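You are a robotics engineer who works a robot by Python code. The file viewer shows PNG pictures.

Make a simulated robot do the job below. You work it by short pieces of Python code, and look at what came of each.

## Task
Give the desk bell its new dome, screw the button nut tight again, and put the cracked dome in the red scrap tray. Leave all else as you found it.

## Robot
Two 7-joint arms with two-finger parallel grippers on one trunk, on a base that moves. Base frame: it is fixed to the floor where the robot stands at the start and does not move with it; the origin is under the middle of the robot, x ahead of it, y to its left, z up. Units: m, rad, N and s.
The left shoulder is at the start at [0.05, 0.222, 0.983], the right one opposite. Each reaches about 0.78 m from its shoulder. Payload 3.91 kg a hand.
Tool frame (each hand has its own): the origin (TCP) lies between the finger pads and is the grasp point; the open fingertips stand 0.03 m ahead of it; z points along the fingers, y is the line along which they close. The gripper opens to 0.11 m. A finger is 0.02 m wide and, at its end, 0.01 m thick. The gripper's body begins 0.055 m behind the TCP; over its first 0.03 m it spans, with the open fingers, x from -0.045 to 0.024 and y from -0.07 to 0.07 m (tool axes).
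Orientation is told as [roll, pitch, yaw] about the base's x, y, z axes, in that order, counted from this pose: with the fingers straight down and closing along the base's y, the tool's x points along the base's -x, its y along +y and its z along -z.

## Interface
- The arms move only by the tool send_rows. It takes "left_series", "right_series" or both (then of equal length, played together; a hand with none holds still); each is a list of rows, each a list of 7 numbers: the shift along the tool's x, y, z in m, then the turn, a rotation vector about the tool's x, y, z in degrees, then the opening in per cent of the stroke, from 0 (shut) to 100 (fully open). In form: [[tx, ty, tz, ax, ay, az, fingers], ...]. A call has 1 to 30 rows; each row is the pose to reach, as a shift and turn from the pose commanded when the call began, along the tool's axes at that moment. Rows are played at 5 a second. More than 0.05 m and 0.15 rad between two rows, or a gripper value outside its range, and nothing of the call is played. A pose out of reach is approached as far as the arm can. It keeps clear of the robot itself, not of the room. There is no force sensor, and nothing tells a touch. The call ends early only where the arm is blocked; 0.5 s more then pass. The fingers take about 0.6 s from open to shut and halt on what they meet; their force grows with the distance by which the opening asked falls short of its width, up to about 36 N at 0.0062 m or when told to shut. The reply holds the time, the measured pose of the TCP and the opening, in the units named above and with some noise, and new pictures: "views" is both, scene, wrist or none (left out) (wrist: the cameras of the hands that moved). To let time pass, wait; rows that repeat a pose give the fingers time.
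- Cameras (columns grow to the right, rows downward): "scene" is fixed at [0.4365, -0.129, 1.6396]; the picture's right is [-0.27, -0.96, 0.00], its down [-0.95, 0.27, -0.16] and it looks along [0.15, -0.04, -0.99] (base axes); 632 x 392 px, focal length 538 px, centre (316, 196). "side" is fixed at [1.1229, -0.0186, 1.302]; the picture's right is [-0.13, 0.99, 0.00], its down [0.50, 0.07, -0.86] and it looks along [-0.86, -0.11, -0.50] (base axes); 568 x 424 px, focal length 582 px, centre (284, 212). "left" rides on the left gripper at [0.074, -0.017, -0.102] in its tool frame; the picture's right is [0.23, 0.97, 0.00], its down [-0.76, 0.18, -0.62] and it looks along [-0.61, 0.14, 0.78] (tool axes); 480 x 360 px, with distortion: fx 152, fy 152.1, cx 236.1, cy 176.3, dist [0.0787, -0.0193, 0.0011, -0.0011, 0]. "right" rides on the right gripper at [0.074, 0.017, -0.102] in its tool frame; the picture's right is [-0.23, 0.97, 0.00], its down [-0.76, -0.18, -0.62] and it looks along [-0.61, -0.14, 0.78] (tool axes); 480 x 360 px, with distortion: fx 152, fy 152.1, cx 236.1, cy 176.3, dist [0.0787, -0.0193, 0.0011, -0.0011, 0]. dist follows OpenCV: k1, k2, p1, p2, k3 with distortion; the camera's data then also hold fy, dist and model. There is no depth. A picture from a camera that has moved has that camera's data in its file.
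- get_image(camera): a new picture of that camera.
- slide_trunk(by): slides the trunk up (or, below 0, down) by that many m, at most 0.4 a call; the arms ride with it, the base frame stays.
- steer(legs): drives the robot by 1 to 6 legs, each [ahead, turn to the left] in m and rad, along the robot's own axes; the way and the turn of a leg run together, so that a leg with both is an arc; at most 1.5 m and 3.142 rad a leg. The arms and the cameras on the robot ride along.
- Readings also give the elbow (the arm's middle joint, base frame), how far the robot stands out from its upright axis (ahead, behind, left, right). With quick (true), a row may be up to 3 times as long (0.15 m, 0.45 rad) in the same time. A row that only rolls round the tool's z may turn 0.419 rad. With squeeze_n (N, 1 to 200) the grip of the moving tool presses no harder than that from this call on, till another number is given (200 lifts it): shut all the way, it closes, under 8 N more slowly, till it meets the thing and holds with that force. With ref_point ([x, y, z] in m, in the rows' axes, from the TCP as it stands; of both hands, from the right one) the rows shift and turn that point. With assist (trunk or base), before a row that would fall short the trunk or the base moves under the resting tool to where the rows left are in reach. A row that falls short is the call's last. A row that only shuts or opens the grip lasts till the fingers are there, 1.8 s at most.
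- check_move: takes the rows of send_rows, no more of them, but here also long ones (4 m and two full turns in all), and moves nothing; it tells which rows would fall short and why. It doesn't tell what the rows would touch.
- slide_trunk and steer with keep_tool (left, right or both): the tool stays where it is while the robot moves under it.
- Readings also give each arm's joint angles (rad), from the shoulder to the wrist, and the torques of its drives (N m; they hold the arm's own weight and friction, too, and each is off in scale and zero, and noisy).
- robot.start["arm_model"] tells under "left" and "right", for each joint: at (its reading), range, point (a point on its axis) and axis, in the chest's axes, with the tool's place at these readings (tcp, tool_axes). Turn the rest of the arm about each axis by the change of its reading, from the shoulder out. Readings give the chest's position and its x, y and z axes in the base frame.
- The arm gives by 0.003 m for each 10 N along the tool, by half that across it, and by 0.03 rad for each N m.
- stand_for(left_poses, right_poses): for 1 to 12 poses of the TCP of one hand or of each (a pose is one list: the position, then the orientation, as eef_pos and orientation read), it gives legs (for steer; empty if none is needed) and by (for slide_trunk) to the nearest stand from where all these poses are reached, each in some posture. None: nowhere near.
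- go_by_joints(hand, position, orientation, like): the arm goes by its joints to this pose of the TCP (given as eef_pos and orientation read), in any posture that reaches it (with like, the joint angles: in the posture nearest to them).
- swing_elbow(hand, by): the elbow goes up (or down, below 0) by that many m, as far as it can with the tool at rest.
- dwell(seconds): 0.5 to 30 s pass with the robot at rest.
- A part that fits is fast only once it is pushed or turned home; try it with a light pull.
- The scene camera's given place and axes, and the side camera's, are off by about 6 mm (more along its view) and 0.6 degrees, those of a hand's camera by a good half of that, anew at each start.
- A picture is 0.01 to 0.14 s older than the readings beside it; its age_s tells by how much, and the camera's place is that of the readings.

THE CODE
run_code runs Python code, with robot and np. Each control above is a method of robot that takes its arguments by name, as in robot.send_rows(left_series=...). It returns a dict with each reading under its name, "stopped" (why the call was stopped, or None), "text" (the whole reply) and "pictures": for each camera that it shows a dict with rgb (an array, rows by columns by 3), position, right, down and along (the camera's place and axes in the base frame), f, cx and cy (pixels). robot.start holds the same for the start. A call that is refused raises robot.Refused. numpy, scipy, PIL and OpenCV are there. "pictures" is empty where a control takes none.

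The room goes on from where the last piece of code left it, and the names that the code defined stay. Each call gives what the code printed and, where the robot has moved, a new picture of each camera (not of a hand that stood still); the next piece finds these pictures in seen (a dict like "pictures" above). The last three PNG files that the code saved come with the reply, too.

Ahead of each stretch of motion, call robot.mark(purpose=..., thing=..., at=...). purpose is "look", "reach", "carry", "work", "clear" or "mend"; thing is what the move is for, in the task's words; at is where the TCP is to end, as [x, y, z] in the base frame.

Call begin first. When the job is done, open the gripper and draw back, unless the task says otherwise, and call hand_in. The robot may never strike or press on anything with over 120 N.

Request:
begin()

```text
The code runs in /workdir/runs/start0.
t: 0.0
left_eef_pos: [0.4628, 0.0571, 1.0449]
left_orientation: [-0.001, -0.001, -0.001]
left_gripper_width: 0.1101
left_joint angles: [1.991, 0.229, -1.347, 1.168, -1.29, 2.011, -2.093]
left_joint torques: [13.59, 1.16, 4.85, -1.0, -0.08, -0.04, -0.07]
left_elbow: [0.3156, 0.2715, 1.1097]
right_eef_pos: [0.373, -0.2555, 1.0494]
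right_orientation: [0.002, 0.0, -0.001]
right_gripper_width: 0.1101
right_joint angles: [-0.293, 2.421, 0.7, 1.71, -0.735, 1.655, -2.531]
right_joint torques: [6.92, 3.01, 5.76, -4.53, 0.13, -0.02, -0.06]
right_elbow: [0.1288, -0.4084, 1.2016]
trunk travel left (down, up): [-0.225, 0.257]
robot x, y, heading: [-0.0018, -0.0043, 0.001]
stands out: [0.509, 0.293, 0.34, 0.484]
chest position: [0.0007, 0.0002, 0.9835]
chest axes: [[1.0, 0.0, 0.0], [0.0, 1.0, 0.0], [0.0, 0.0, 1.0]]
at 0 s; pictures: scene, right, left, side
```

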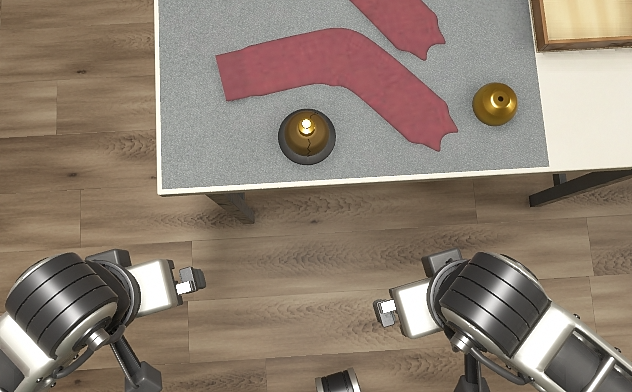

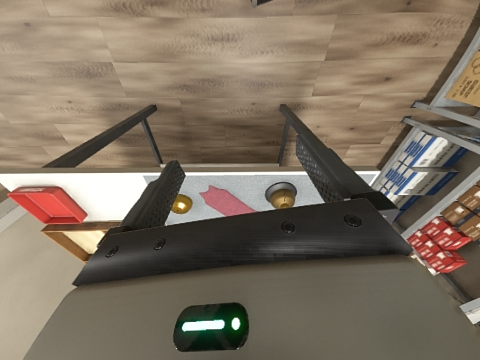

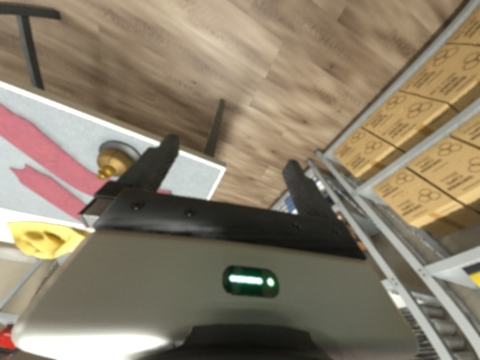

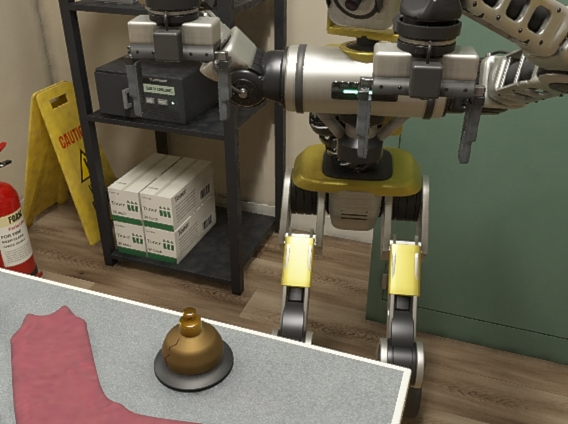

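```python
from PIL import Image
import cv2
print(robot.start.keys())
P=robot.start['pictures']
for k,v in P.items():
    print(k,{a:b for a,b in v.items() if a!='rgb'})
def crop(img,box,s,name):
    im=Image.fromarray(img).crop(box)
    im=im.resize((im.width*s,im.height*s),Image.BICUBIC); im.save(name)
crop(P['scene']['rgb'],(260,60,540,190),5,'a.png')
crop(P['side']['rgb'],(130,290,260,410),8,'b.png')
crop(P['right']['rgb'],(0,140,330,280),4,'c.png')
print(robot.start['arm_model'])
print([m for m in dir(robot) if not m.startswith('_')])
```

```text
dict_keys(['stopped', 'text', 't', 'left_eef_pos', 'left_orientation', 'left_gripper_width', 'left_joint angles', 'left_joint torques', 'left_elbow', 'right_eef_pos', 'right_orientation', 'right_gripper_width', 'right_joint angles', 'right_joint torques', 'right_elbow', 'trunk travel left (down, up)', 'robot x, y, heading', 'stands out', 'chest position', 'chest axes', 'pictures', 'arm_model'])
scene {'position': array([ 0.4365, -0.129 ,  1.6396]), 'right': array([-0.2705, -0.9627,  0.    ]), 'down': array([-0.9505,  0.267 , -0.159 ]), 'along': array([ 0.153 , -0.043 , -0.9873]), 'f': 538.5, 'cx': 316.0, 'cy': 196.0, 'age_s': 0.107}
right {'position': array([ 0.2995, -0.2386,  1.1525]), 'right': array([2.269e-01, 9.739e-01, 9.000e-04]), 'down': array([ 0.7608, -0.1778,  0.624 ]), 'along': array([ 0.6079, -0.1409, -0.7814]), 'f': 152.0, 'cx': 236.1, 'cy': 176.3, 'fy': 152.1, 'dist': array([ 0.0787, -0.0193,  0.0011, -0.0011,  0.    ]), 'model': 'radial', 'age_s': 0.015}
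left {'position': array([0.3879, 0.0399, 1.1468]), 'right': array([-2.283e-01,  9.736e-01,  2.000e-04]), 'down': array([0.7618, 0.1784, 0.6227]), 'along': array([ 0.6062,  0.1423, -0.7824]), 'f': 152.0, 'cx': 236.1, 'cy': 176.3, 'fy': 152.1, 'dist': array([ 0.0787, -0.0193,  0.0011, -0.0011,  0.    ]), 'model': 'radial', 'age_s': 0.031}
side {'position': array([ 1.1229, -0.0186,  1.302 ]), 'right': array([-0.1294,  0.9916,  0.    ]), 'down': array([ 0.4979,  0.065 , -0.8648]), 'along': array([-0.8575, -0.1119, -0.5021]), 'f': 582.5, 'cx': 284.0, 'cy': 212.0, 'age_s': 0.095}
{'left': {'at': [1.99142, 0.22951, -1.34722, 1.1685, -1.28962, 2.00992, -2.09213], 'range': [[-1.15192, 2.96706], [-0.40143, 2.56563], [-2.56563, 2.56563], [0.03491, 2.51327], [-2.86234, 2.86234], [-2.00713, 2.00713], [-3.00197, 3.00197]], 'point': [[0.05, 0.1578, 0.0], [0.05, 0.2222, 0.0], [0.1294, 0.2425, 0.0355], [0.3168, 0.2709, 0.1242], [0.3738, 0.2102, 0.1684], [0.4622, 0.0566, 0.2517], [0.4622, 0.0566, 0.1967]], 'axis': [[0.0, -1.0, 0.0], [-0.4083, 0.0, 0.9128], [-0.8889, -0.2274, -0.3976], [0.4442, -0.2159, -0.8695], [-0.451, 0.7847, -0.4253], [0.867, 0.4983, 0.0], [-0.0001, 0.0001, 1.0]], 'slides': [False, False, False, False, False, False, False], 'tcp': [0.4622, 0.0565, 0.0617], 'tool_axes': [[-1.0, -0.0003, -0.0001], [-0.0003, 1.0, -0.0001], [0.0001, -0.0001, -1.0]]}, 'right': {'at': [-0.29374, 2.42164, 0.70005, 1.70972, -0.73531, 1.65457, -2.53143], 'range': [[-1.15192, 2.96706], [-0.40143, 2.56563], [-2.56563, 2.56563], [0.03491, 2.51327], [-2.86234, 2.86234], [-2.00713, 2.00713], [-3.00197, 3.00197]], 'point': [[0.05, -0.1578, 0.0], [0.05, -0.2222, 0.0], [0.0694, -0.2811, 0.0642], [0.1319, -0.4088, 0.2179], [0.2138, -0.3679, 0.2403], [0.3738, -0.2561, 0.2567], [0.3737, -0.256, 0.2017]],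 'axis': [[0.0, -1.0, 0.0], [-0.9571, 0.0, 0.2896], [0.2177, -0.6594, 0.7196], [-0.4706, 0.575, 0.6693], [0.8167, 0.571, 0.0837], [-0.5731, 0.8195, 0.0011], [-0.0007, 0.0009, -1.0]], 'slides': [False, False, False, False, False, False, False], 'tcp': [0.3737, -0.2559, 0.0667], 'tool_axes': [[-1.0, -0.0002, 0.0007], [-0.0002, 1.0, 0.0009], [-0.0007, 0.0009, -1.0]]}}
['Refused', 'start']
at 0 s; pictures: a.png, b.png, c.png
```

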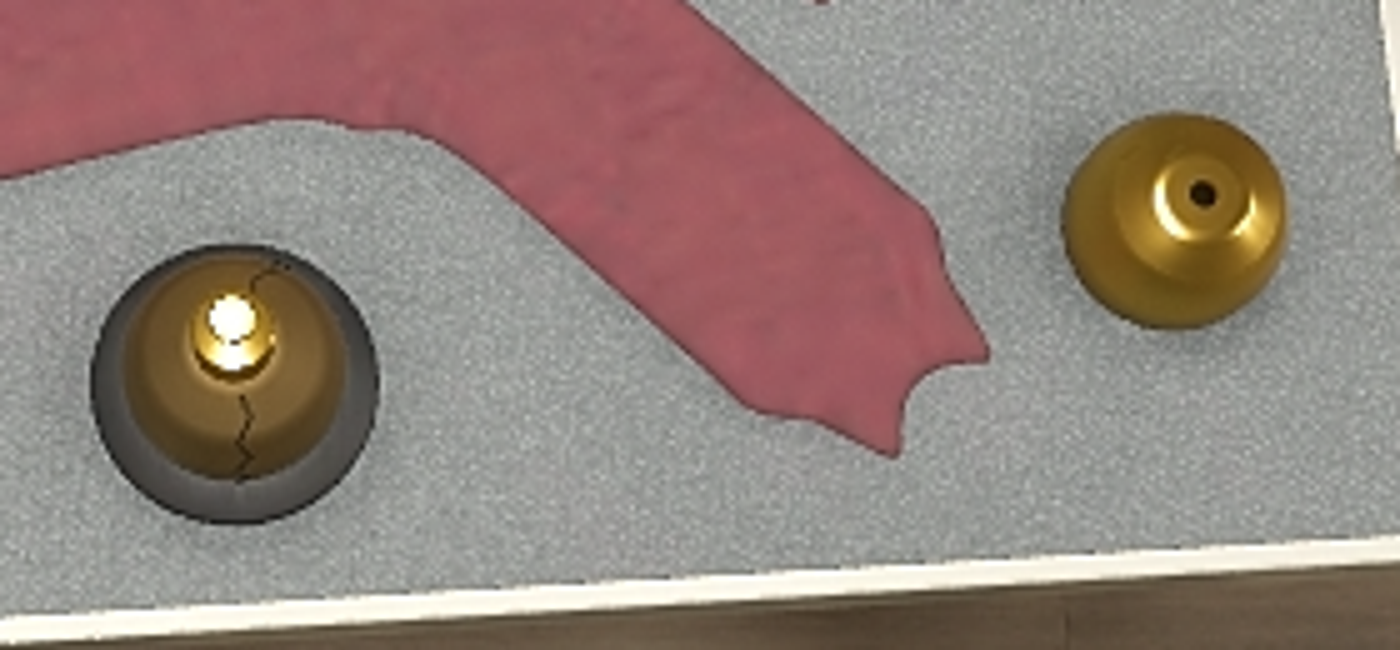

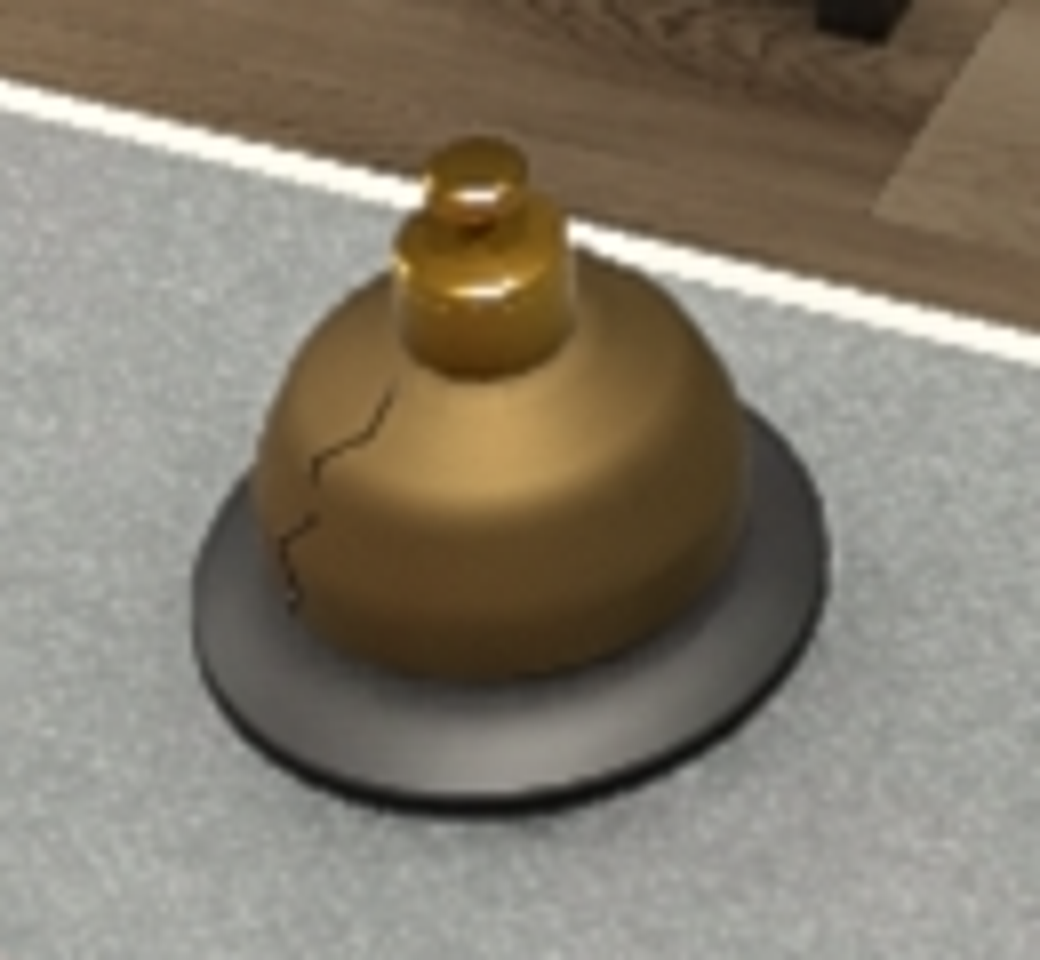

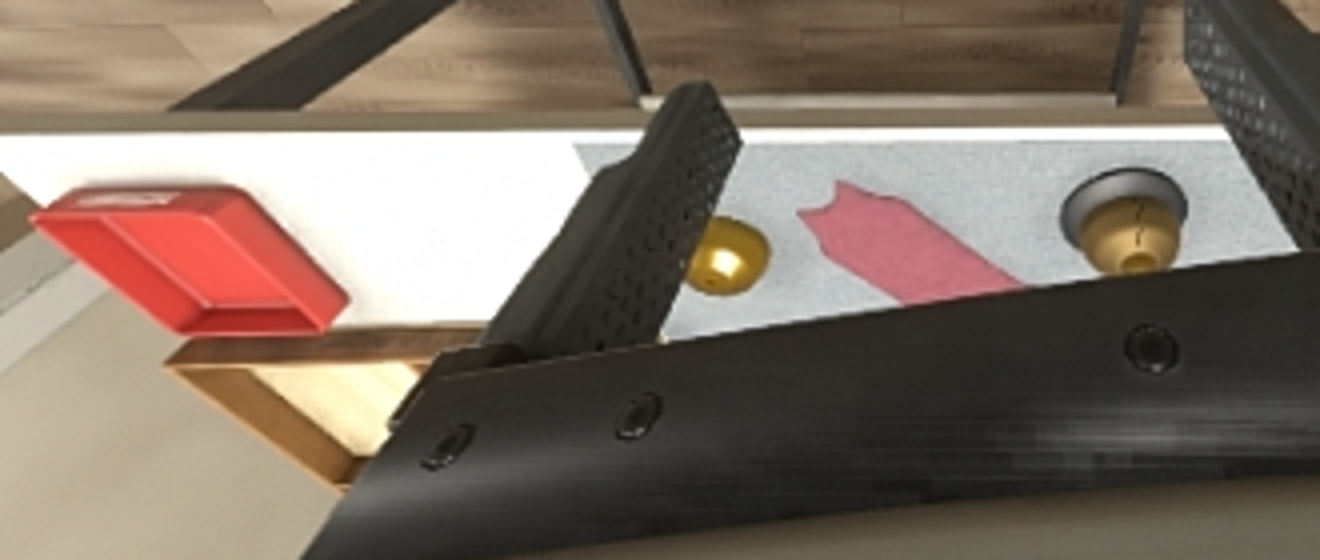

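```python
from scipy.spatial.transform import Rotation as Rot
from scipy.optimize import least_squares
def ray(c,u,v):
    if 'dist' in c:
        K=np.array([[c['f'],0,c['cx']],[0,c['fy'],c['cy']],[0,0,1]])
        x,y=cv2.undistortPointsIter(np.array([[[u,v]]],float),K,np.array(c['dist']),None,None,(3,100,1e-9))[0,0]
    else:
        x=(u-c['cx'])/c['f'];y=(v-c['cy'])/c['f']
    d=np.array(c['right'])*x+np.array(c['down'])*y+np.array(c['along'])
    return np.array(c['position']),d/np.linalg.norm(d)
def proj(c,p):
    p=np.atleast_2d(p)-np.array(c['position'])
    q=np.stack([p@c['right'],p@c['down'],p@c['along']],1)
    x=q[:,0]/q[:,2];y=q[:,1]/q[:,2]
    if 'dist' in c:
        k1,k2,p1,p2,k3=c['dist'];r2=x*x+y*y
        f=1+k1*r2+k2*r2*r2+k3*r2**3
        x,y=x*f+2*p1*x*y+p2*(r2+2*x*x),y*f+p1*(r2+2*y*y)+2*p2*x*y
        return np.stack([x*c['f']+c['cx'],y*c['fy']+c['cy']],1)
    return np.stack([x*c['f']+c['cx'],y*c['f']+c['cy']],1)
def onz(c,u,v,z):
    o,d=ray(c,u,v);return o+d*(z-o[2])/d[2]
def tri(rays):
    A=np.zeros((3,3));b=np.zeros(3)
    for o,d in rays:
        M=np.eye(3)-np.outer(d,d);A+=M;b+=M@o
    p=np.linalg.solve(A,b)
    return p,[np.linalg.norm(np.cross(p-o,d)) for o,d in rays]
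sc,sd,rc,lc=P['scene'],P['side'],P['right'],P['left']
np.set_printoptions(precision=4,suppress=True)
print('button',tri([ray(sc,260+232/5,60+317/5),ray(sd,130+477/8,290+168/8)]))
print('base',tri([ray(sc,260+235/5,60+383/5),ray(sd,130+511/8,290+585/8)]))
print('table corner',tri([ray(sc,158,195),ray(sd,410,370)]))
print('sock',tri([ray(sc,260+990/5,60+357/5),ray(sd,24,317)]))
print('sock',tri([ray(sc,260+895/5,60+457/5),ray(sd,68,306)]))
crop(P['side']['rgb'],(0,250,440,424),3,'b.png')
crop(P['scene']['rgb'],(140,0,632,220),3,'a.png')
crop(P['left']['rgb'],(0,70,240,280),5,'c.png')
```

```text
button (array([ 0.6563, -0.1786,  0.8993]), [np.float64(0.0022300284953400626), np.float64(0.0022300284953400465)])
base (array([ 0.6576, -0.179 ,  0.825 ]), [np.float64(0.002715241232817399), np.float64(0.0027152412328174283)])
table corner (array([0.6309, 0.0646, 0.8203]), [np.float64(0.004592455915480652), np.float64(0.004592455915480676)])
sock (array([ 0.6036, -0.4111,  0.8205]), [np.float64(0.003944670430523599), np.float64(0.003944670430523671)])
sock (array([ 0.579 , -0.3681,  0.8234]), [np.float64(0.00033709274591196055), np.float64(0.00033709274591169546)])
at 0 s; pictures: b.png, a.png, c.png
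```

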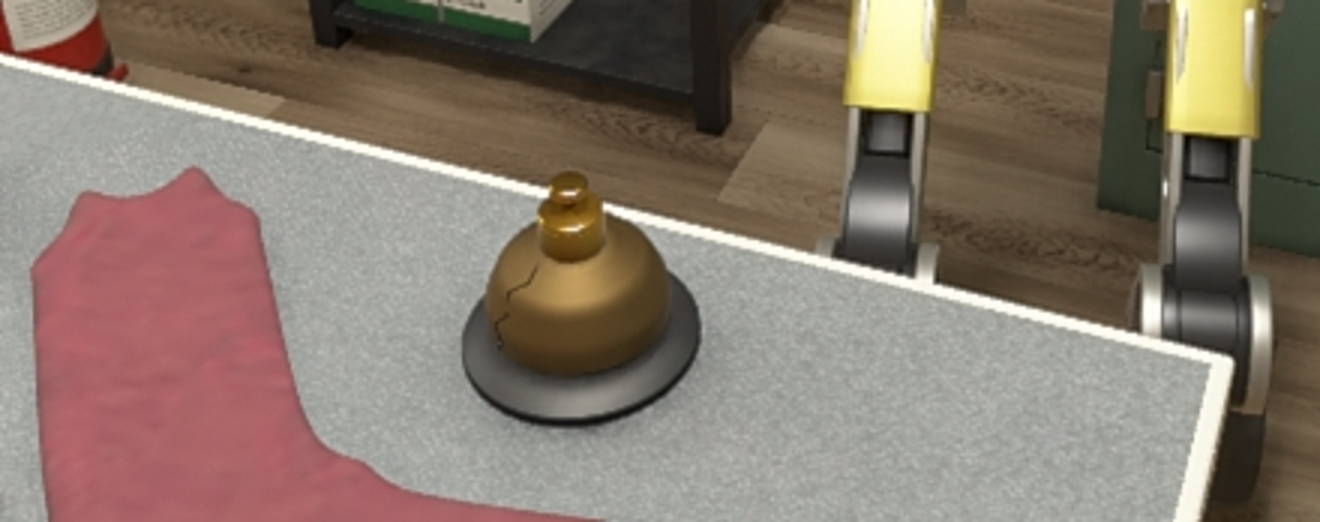

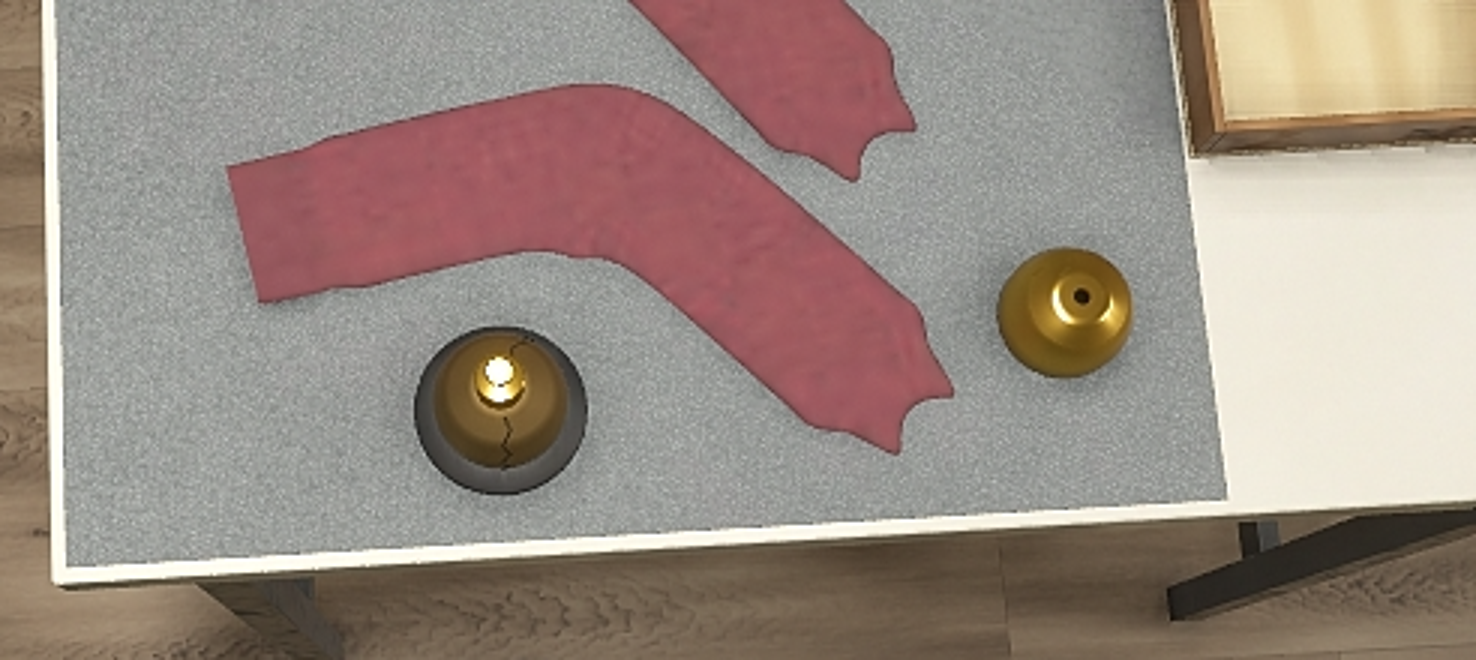

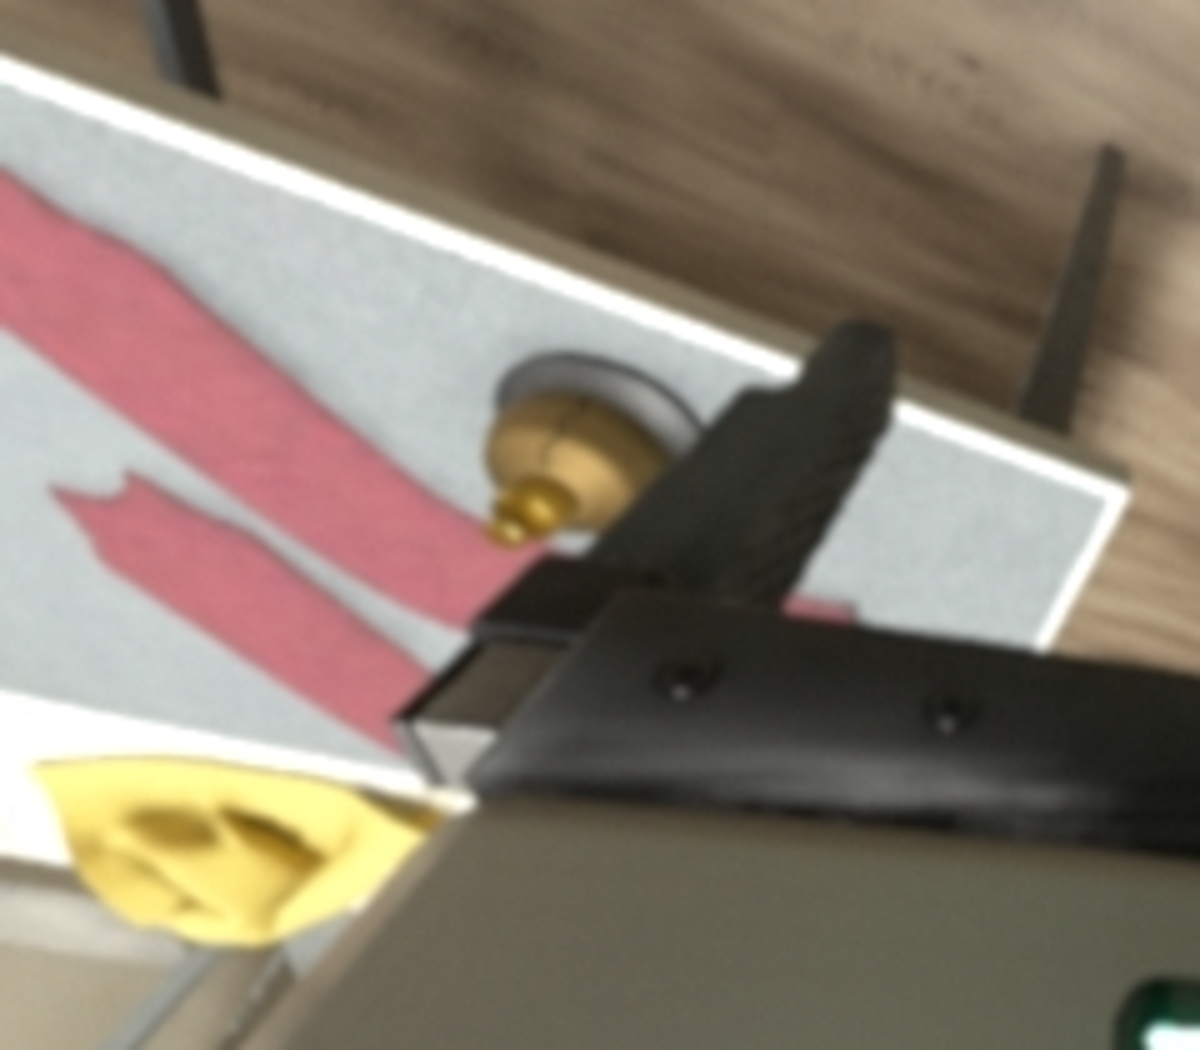

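```python
def avg(cam,n=8):
    ims=[]
    for i in range(n):
        r=robot.get_image(camera=cam)
        c=r['pictures'][cam]; ims.append(c['rgb'].astype(float))
    c=dict(c); c['rgb']=np.clip(np.mean(ims,0)+.5,0,255).astype(np.uint8)
    return c
sc=avg('scene');sd=avg('side');rc=avg('right');lc=avg('left')
S0=dict(scene=sc,side=sd,right=rc,left=lc)
print('dome hole',tri([ray(sc,260+1202/5,60+193/5),ray(rc,712/4,140+282/4)]))
print('dome base',onz(sc,260+1170/5,60+225/5,0.828))
print('table edge',onz(sc,158,195,.82),onz(sc,631,170,.82))
print('button w/ left',tri([ray(sc,260+232/5,60+317/5),ray(sd,130+477/8,290+168/8),ray(lc,505/5,70+532/5)]))
for p in [(30,218),(243,190),(350,298),(325,333),(178,335),(75,187),(210,308)]:
    print(p,onz(rc,p[0]/4,140+p[1]/4,.82),onz(rc,p[0]/4,140+p[1]/4,.85))
crop(sd['rgb'],(140,295,245,400),10,'b.png')
crop(rc['rgb'],(0,160,130,270),9,'c.png')
crop(sc['rgb'],(460,70,530,140),12,'a.png')
```

```text
dome hole (array([ 0.6243, -0.4844,  0.851 ]), [np.float64(0.009274948009788678), np.float64(0.00927494800978847)])
dome base [ 0.626  -0.4724  0.828 ]
table edge [0.6309 0.0694 0.82  ] [ 0.4705 -0.6469  0.82  ]
button w/ left (array([ 0.6524, -0.1805,  0.8942]), [np.float64(0.0059972522814811585), np.float64(0.0023436901979965352), np.float64(0.005053020536329999)])
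(30, 218) [ 0.4743 -0.941   0.82  ] [ 0.4585 -0.8776  0.85  ]
(243, 190) [ 0.4858 -0.7793  0.82  ] [ 0.469  -0.7306  0.85  ]
(350, 298) [ 0.6025 -0.8053  0.82  ] [ 0.5751 -0.7542  0.85  ]
(325, 333) [ 0.6371 -0.8606  0.82  ] [ 0.6066 -0.8045  0.85  ]
(178, 335) [ 0.6096 -0.9729  0.82  ] [ 0.5816 -0.9067  0.85  ]
(75, 187) [ 0.4583 -0.8811  0.82  ] [ 0.444  -0.8231  0.85  ]
(210, 308) [ 0.5863 -0.9164  0.82  ] [ 0.5605 -0.8553  0.85  ]
at 0 s; pictures: b.png, c.png, a.png
```

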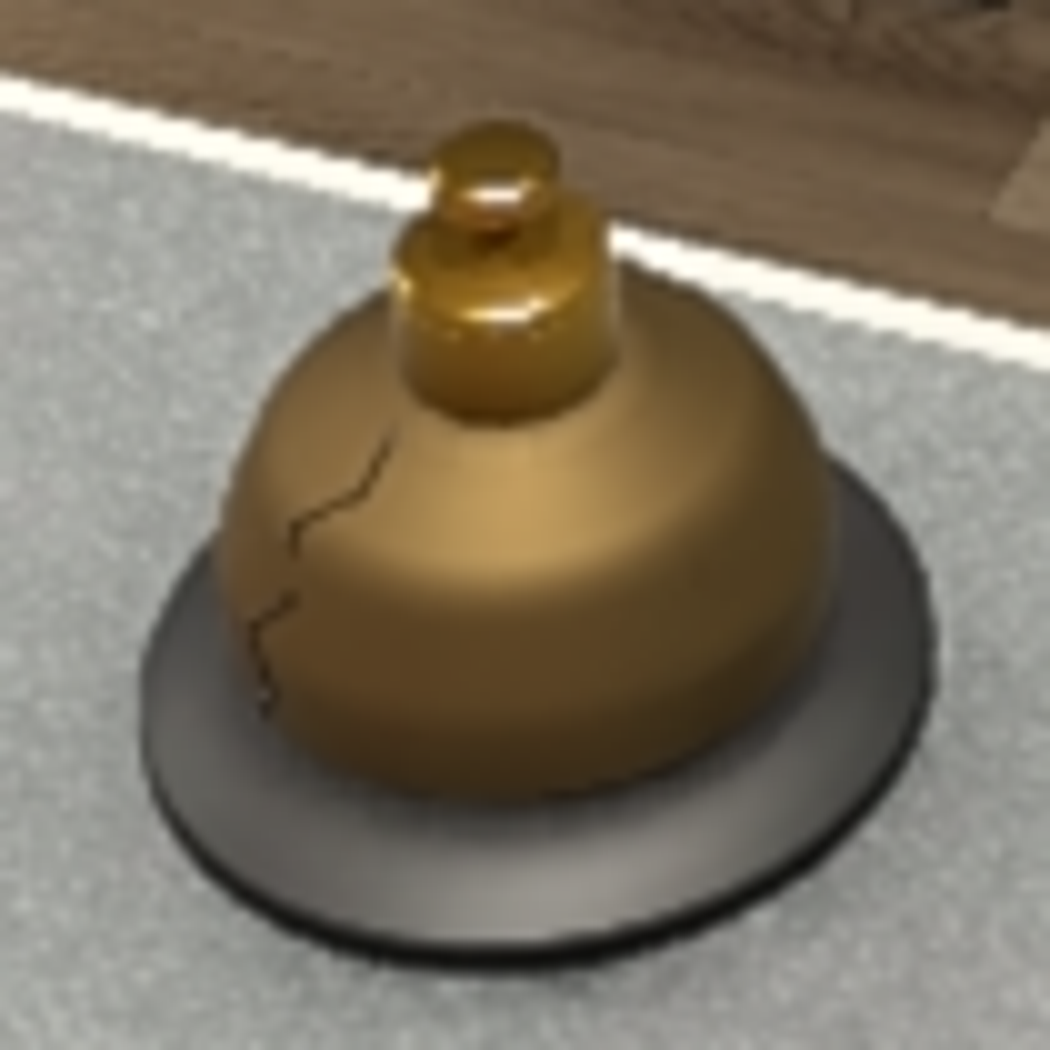

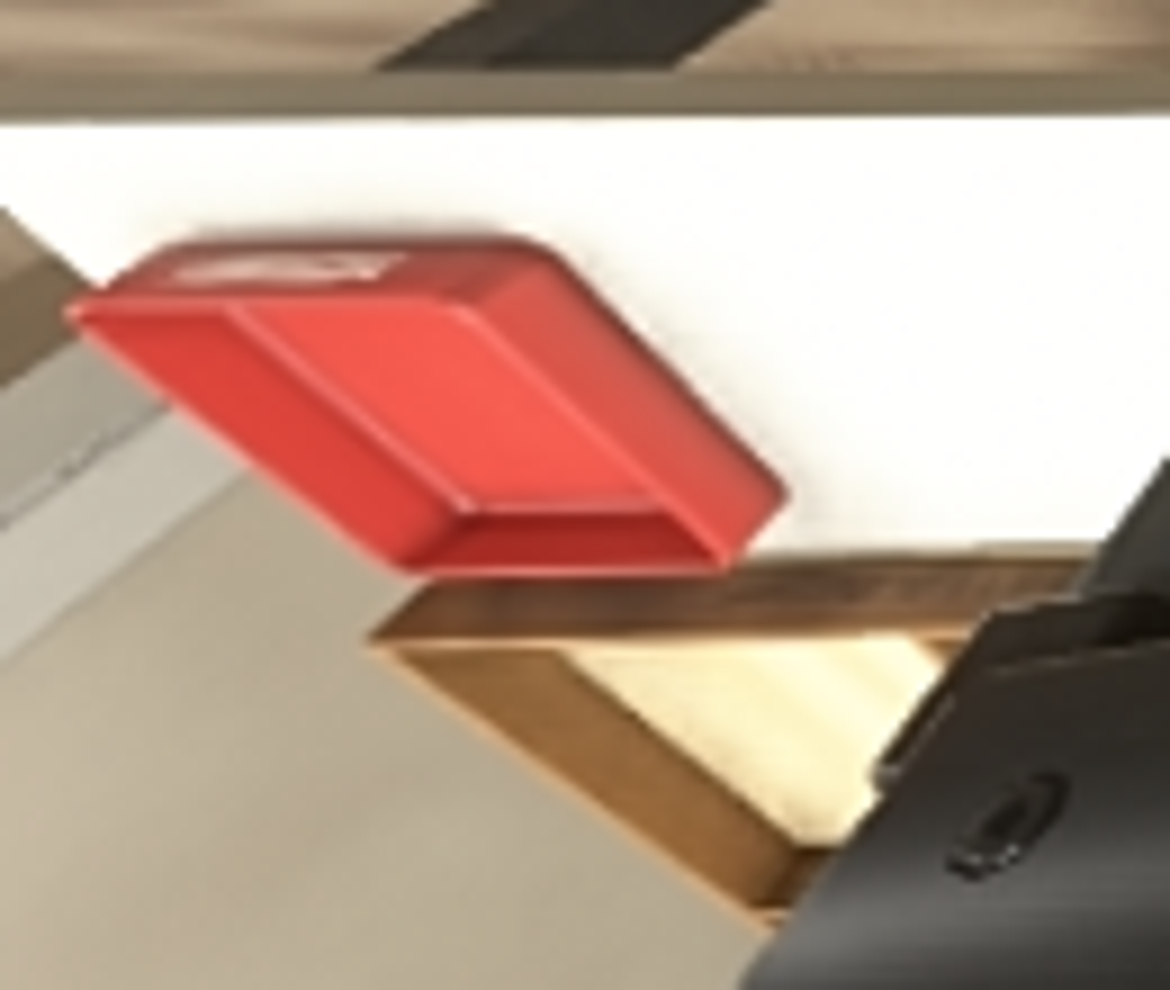

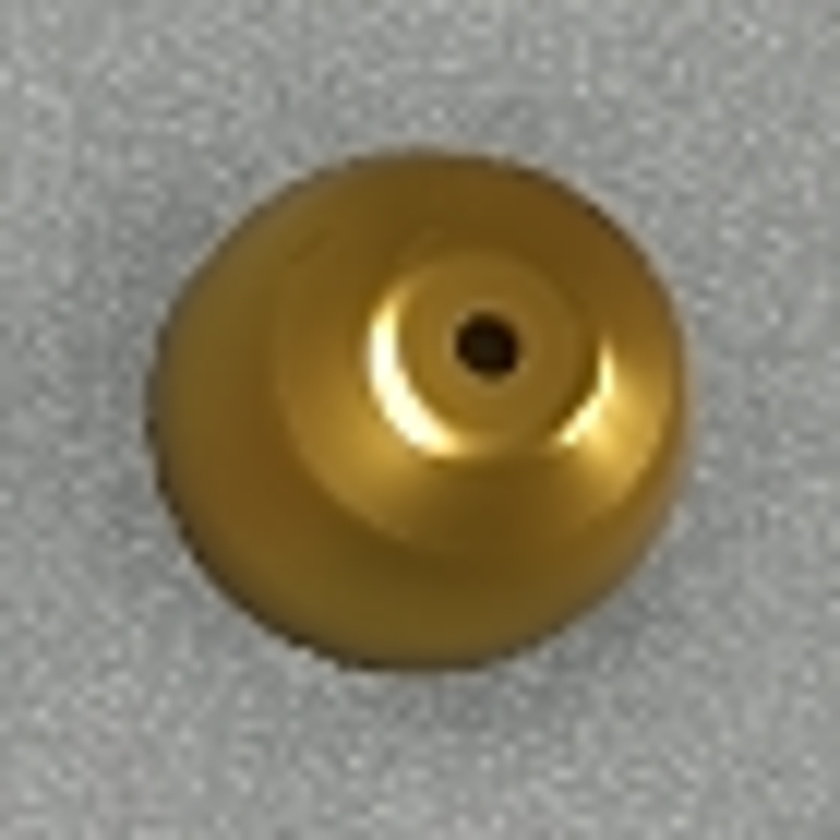

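```python
crop(sd['rgb'],(100,0,270,140),7,'b.png')
crop(sd['rgb'],(330,0,520,180),6,'c.png')
crop(sc['rgb'],(0,230,632,392),2,'a.png')
st=robot.start
for h in ['left','right']:
    p=np.array(st[h+'_eef_pos'])
    for d in [(0,0.055,-0.03),(0,-0.055,-0.03),(0,0.07,0.055),(0,-0.07,0.055),(0.045,0,0.055),(-0.074,0,0.102)]:
        print(h,d,proj(sd,p+d),proj(sc,p+d))
```

```text
left (0, 0.055, -0.03) [[464.0679 151.8005]] [[104.965  318.3602]]
left (0, -0.055, -0.03) [[371.1793 146.9637]] [[199.2891 291.7091]]
left (0, 0.07, 0.055) [[489.6379  82.8197]] [[ 56.2399 328.2989]]
left (0, -0.07, 0.055) [[363.5471  77.9057]] [[195.6361 288.956 ]]
left (0.045, 0, 0.055) [[429.1979  93.1798]] [[116.5372 264.0777]]
left (-0.074, 0, 0.102) [[425.735   23.2573]] [[125.9754 394.1525]]
right (0, 0.055, -0.03) [[223.7201 110.1486]] [[392.4696 320.3627]]
right (0, -0.055, -0.03) [[146.916 106.588]] [[485.2983 293.4891]]
right (0, 0.07, 0.055) [[231.5924  48.6866]] [[389.9567 330.7168]]
right (0, -0.07, 0.055) [[128.5222  45.1555]] [[526.7954 290.9925]]
right (0.045, 0, 0.055) [[169.3661  56.0523]] [[444.5737 265.8772]]
right (-0.074, 0, 0.102) [[191.5793  -0.7805]] [[499.5503 397.5234]]
at 0 s; pictures: b.png, c.png, a.png
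```

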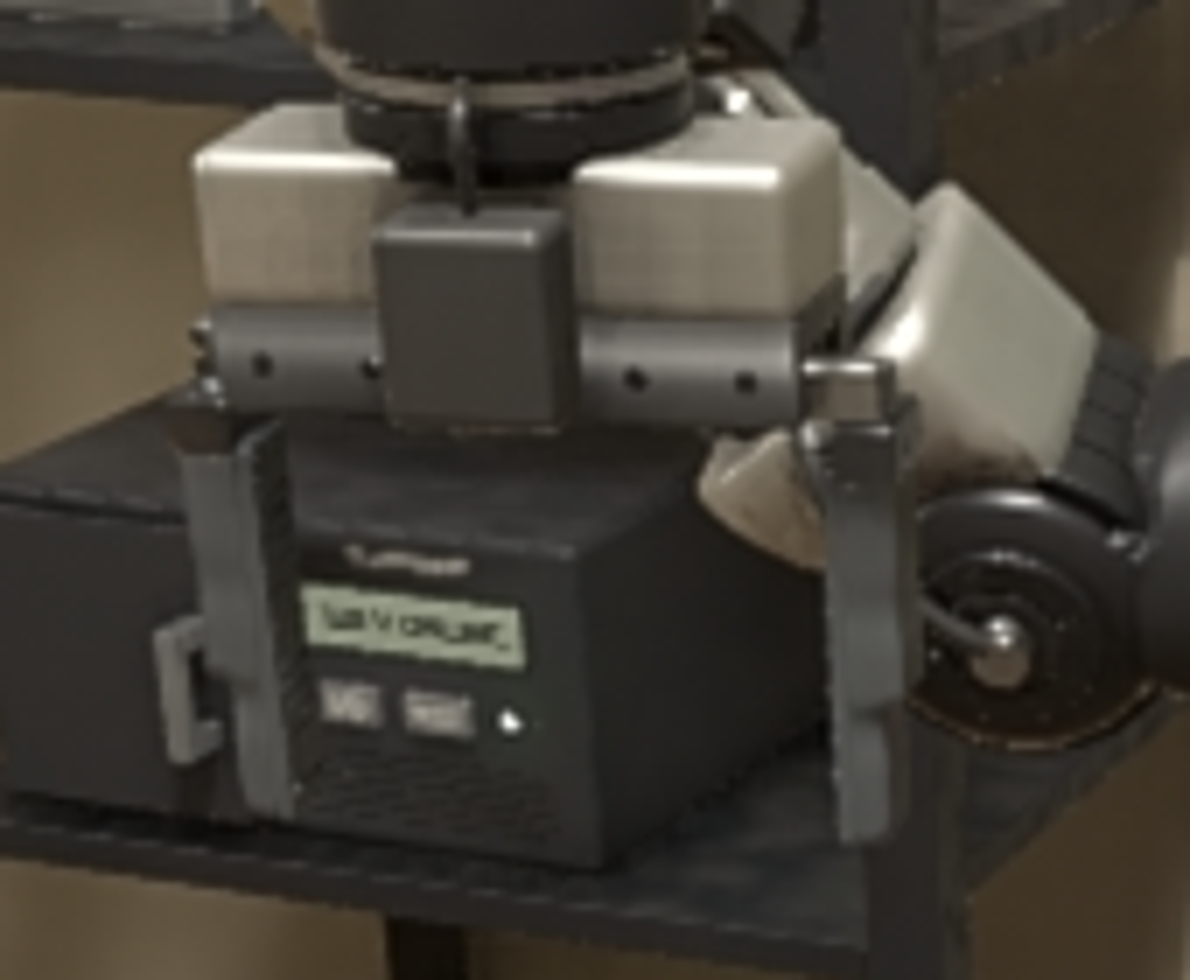

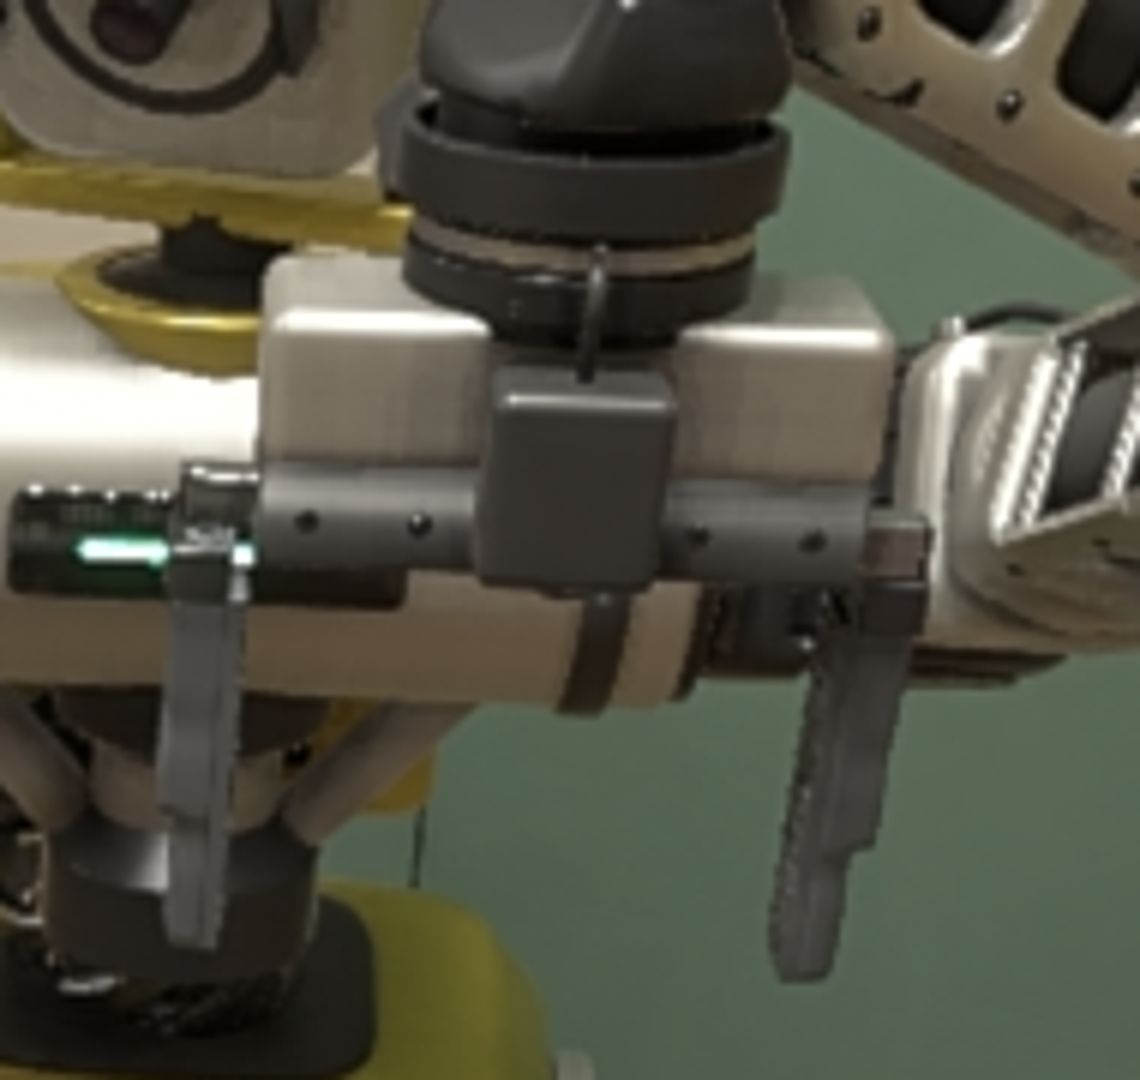

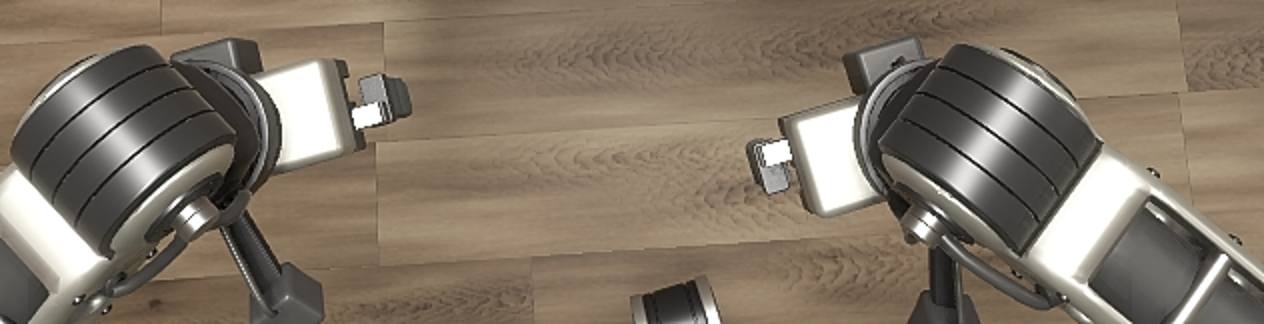

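```python
R0=np.diag([-1.,1,-1])
def o2R(o): return Rot.from_euler('xyz',o).as_matrix()@R0
def R2o(R): return Rot.from_matrix(R@R0.T).as_euler('xyz')
AM=robot.start['arm_model']
def fk(h,q,full=False):
    m=AM[h];R=np.eye(3);t=np.zeros(3);pts=[]
    for i in range(7):
        a=np.array(m['axis'][i]);a=a/np.linalg.norm(a);p=np.array(m['point'][i])
        pts.append(R@p+t)
        Ri=Rot.from_rotvec(a*(q[i]-m['at'][i])).as_matrix()
        t=R@(p-Ri@p)+t;R=R@Ri
    P_=R@np.array(m['tcp'])+t;Rt=R@np.array(m['tool_axes']).T
    return (P_,Rt,np.array(pts)) if full else (P_,Rt)
def ik(h,p,R,q0,w=0.02):
    rg=np.array(AM[h]['range']);q0=np.clip(q0,rg[:,0]+1e-3,rg[:,1]-1e-3)
    def f(q):
        P_,Rt=fk(h,q);return np.r_[(P_-p)*10,Rot.from_matrix(Rt@R.T).as_rotvec()*2,w*(q-q0)]
    s=least_squares(f,q0,bounds=(rg[:,0],rg[:,1]),max_nfev=60)
    return s.x,np.linalg.norm(s.fun[:3])/10,np.linalg.norm(s.fun[3:6])/2
def tochest(stand,p,R):
    x,y,hd,z=stand;Rc=Rot.from_euler('z',hd).as_matrix()
    return Rc.T@(np.array(p)-[x,y,z]),Rc.T@R
for n,uv in dict(legL=(250,222),legR=(533,203),leg3=(560,182)).items(): print(n,onz(sc,*uv,0))
for uv in [(162,165),(279,165),(152,107),(283,105),(45,166)]: print(uv,onz(rc,*uv,0),onz(rc,*uv,0.78))
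B=np.array([0.655,-0.18,0.82]);N=np.array([0.626,-0.474,0.82]);T=np.array([0.53,-0.85,0.82])
TH=-0.22
def holdR(az,th): return o2R([0,-(np.pi/2-th),az])
def holdP(B,az,th,past=0.003,dz=0.0005):
    R=holdR(az,th);d=np.array([np.cos(az),np.sin(az),0])
    return B+d*past+[0,0,dz]-R@np.array([0.01,0,0.03])
def pose(p,R): return list(map(float,p))+list(map(float,R2o(R)))
r=robot.stand_for(left_poses=[pose(B+[0,0,0.085],o2R([0,0,0]))],right_poses=[pose(holdP(B,TH+0.4,0.38),holdR(TH+0.4,0.38)),pose(B+[0,0,0.05],o2R([0,0,0.3])),pose(B+[0,0,0.12],o2R([0,0,0.3])),pose(N+[0,0,0.04],o2R([0,0,0])),pose(T+[0,0,0.05],o2R([0,0,-0.5]))])
print(r)
crop(rc['rgb'],(0,0,480,260),3,'c.png')
crop(lc['rgb'],(0,0,480,360),2,'a.png')
```

```text
legL [0.6676 0.0158 0.    ]
legR [ 0.4889 -0.8374  0.    ]
leg3 [ 0.5285 -0.9397  0.    ]
(162, 165) [ 0.9174 -1.0657  0.    ] [ 0.4992 -0.5059  0.78  ]
(279, 165) [ 1.1567 -0.0357  0.    ] [ 0.5766 -0.173   0.78  ]
(152, 107) [ 0.4639 -0.8744  0.    ] [ 0.3526 -0.4441  0.78  ]
(283, 105) [0.6522 0.0157 0.    ] [ 0.4135 -0.1564  0.78  ]
(45, 166) [ 0.7108 -2.0151  0.    ] [ 0.4324 -0.8128  0.78  ]
{'stopped': None, 'text': 'legs: [[0.0, -0.644], [0.375, 0.0], [0.0, 0.644]]\nby: 0.1', 'legs': [[0.0, -0.644], [0.375, 0.0], [0.0, 0.644]], 'by': 0.1, 'pictures': {}}
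at 0 s; pictures: scene, side, c.png, a.png
```

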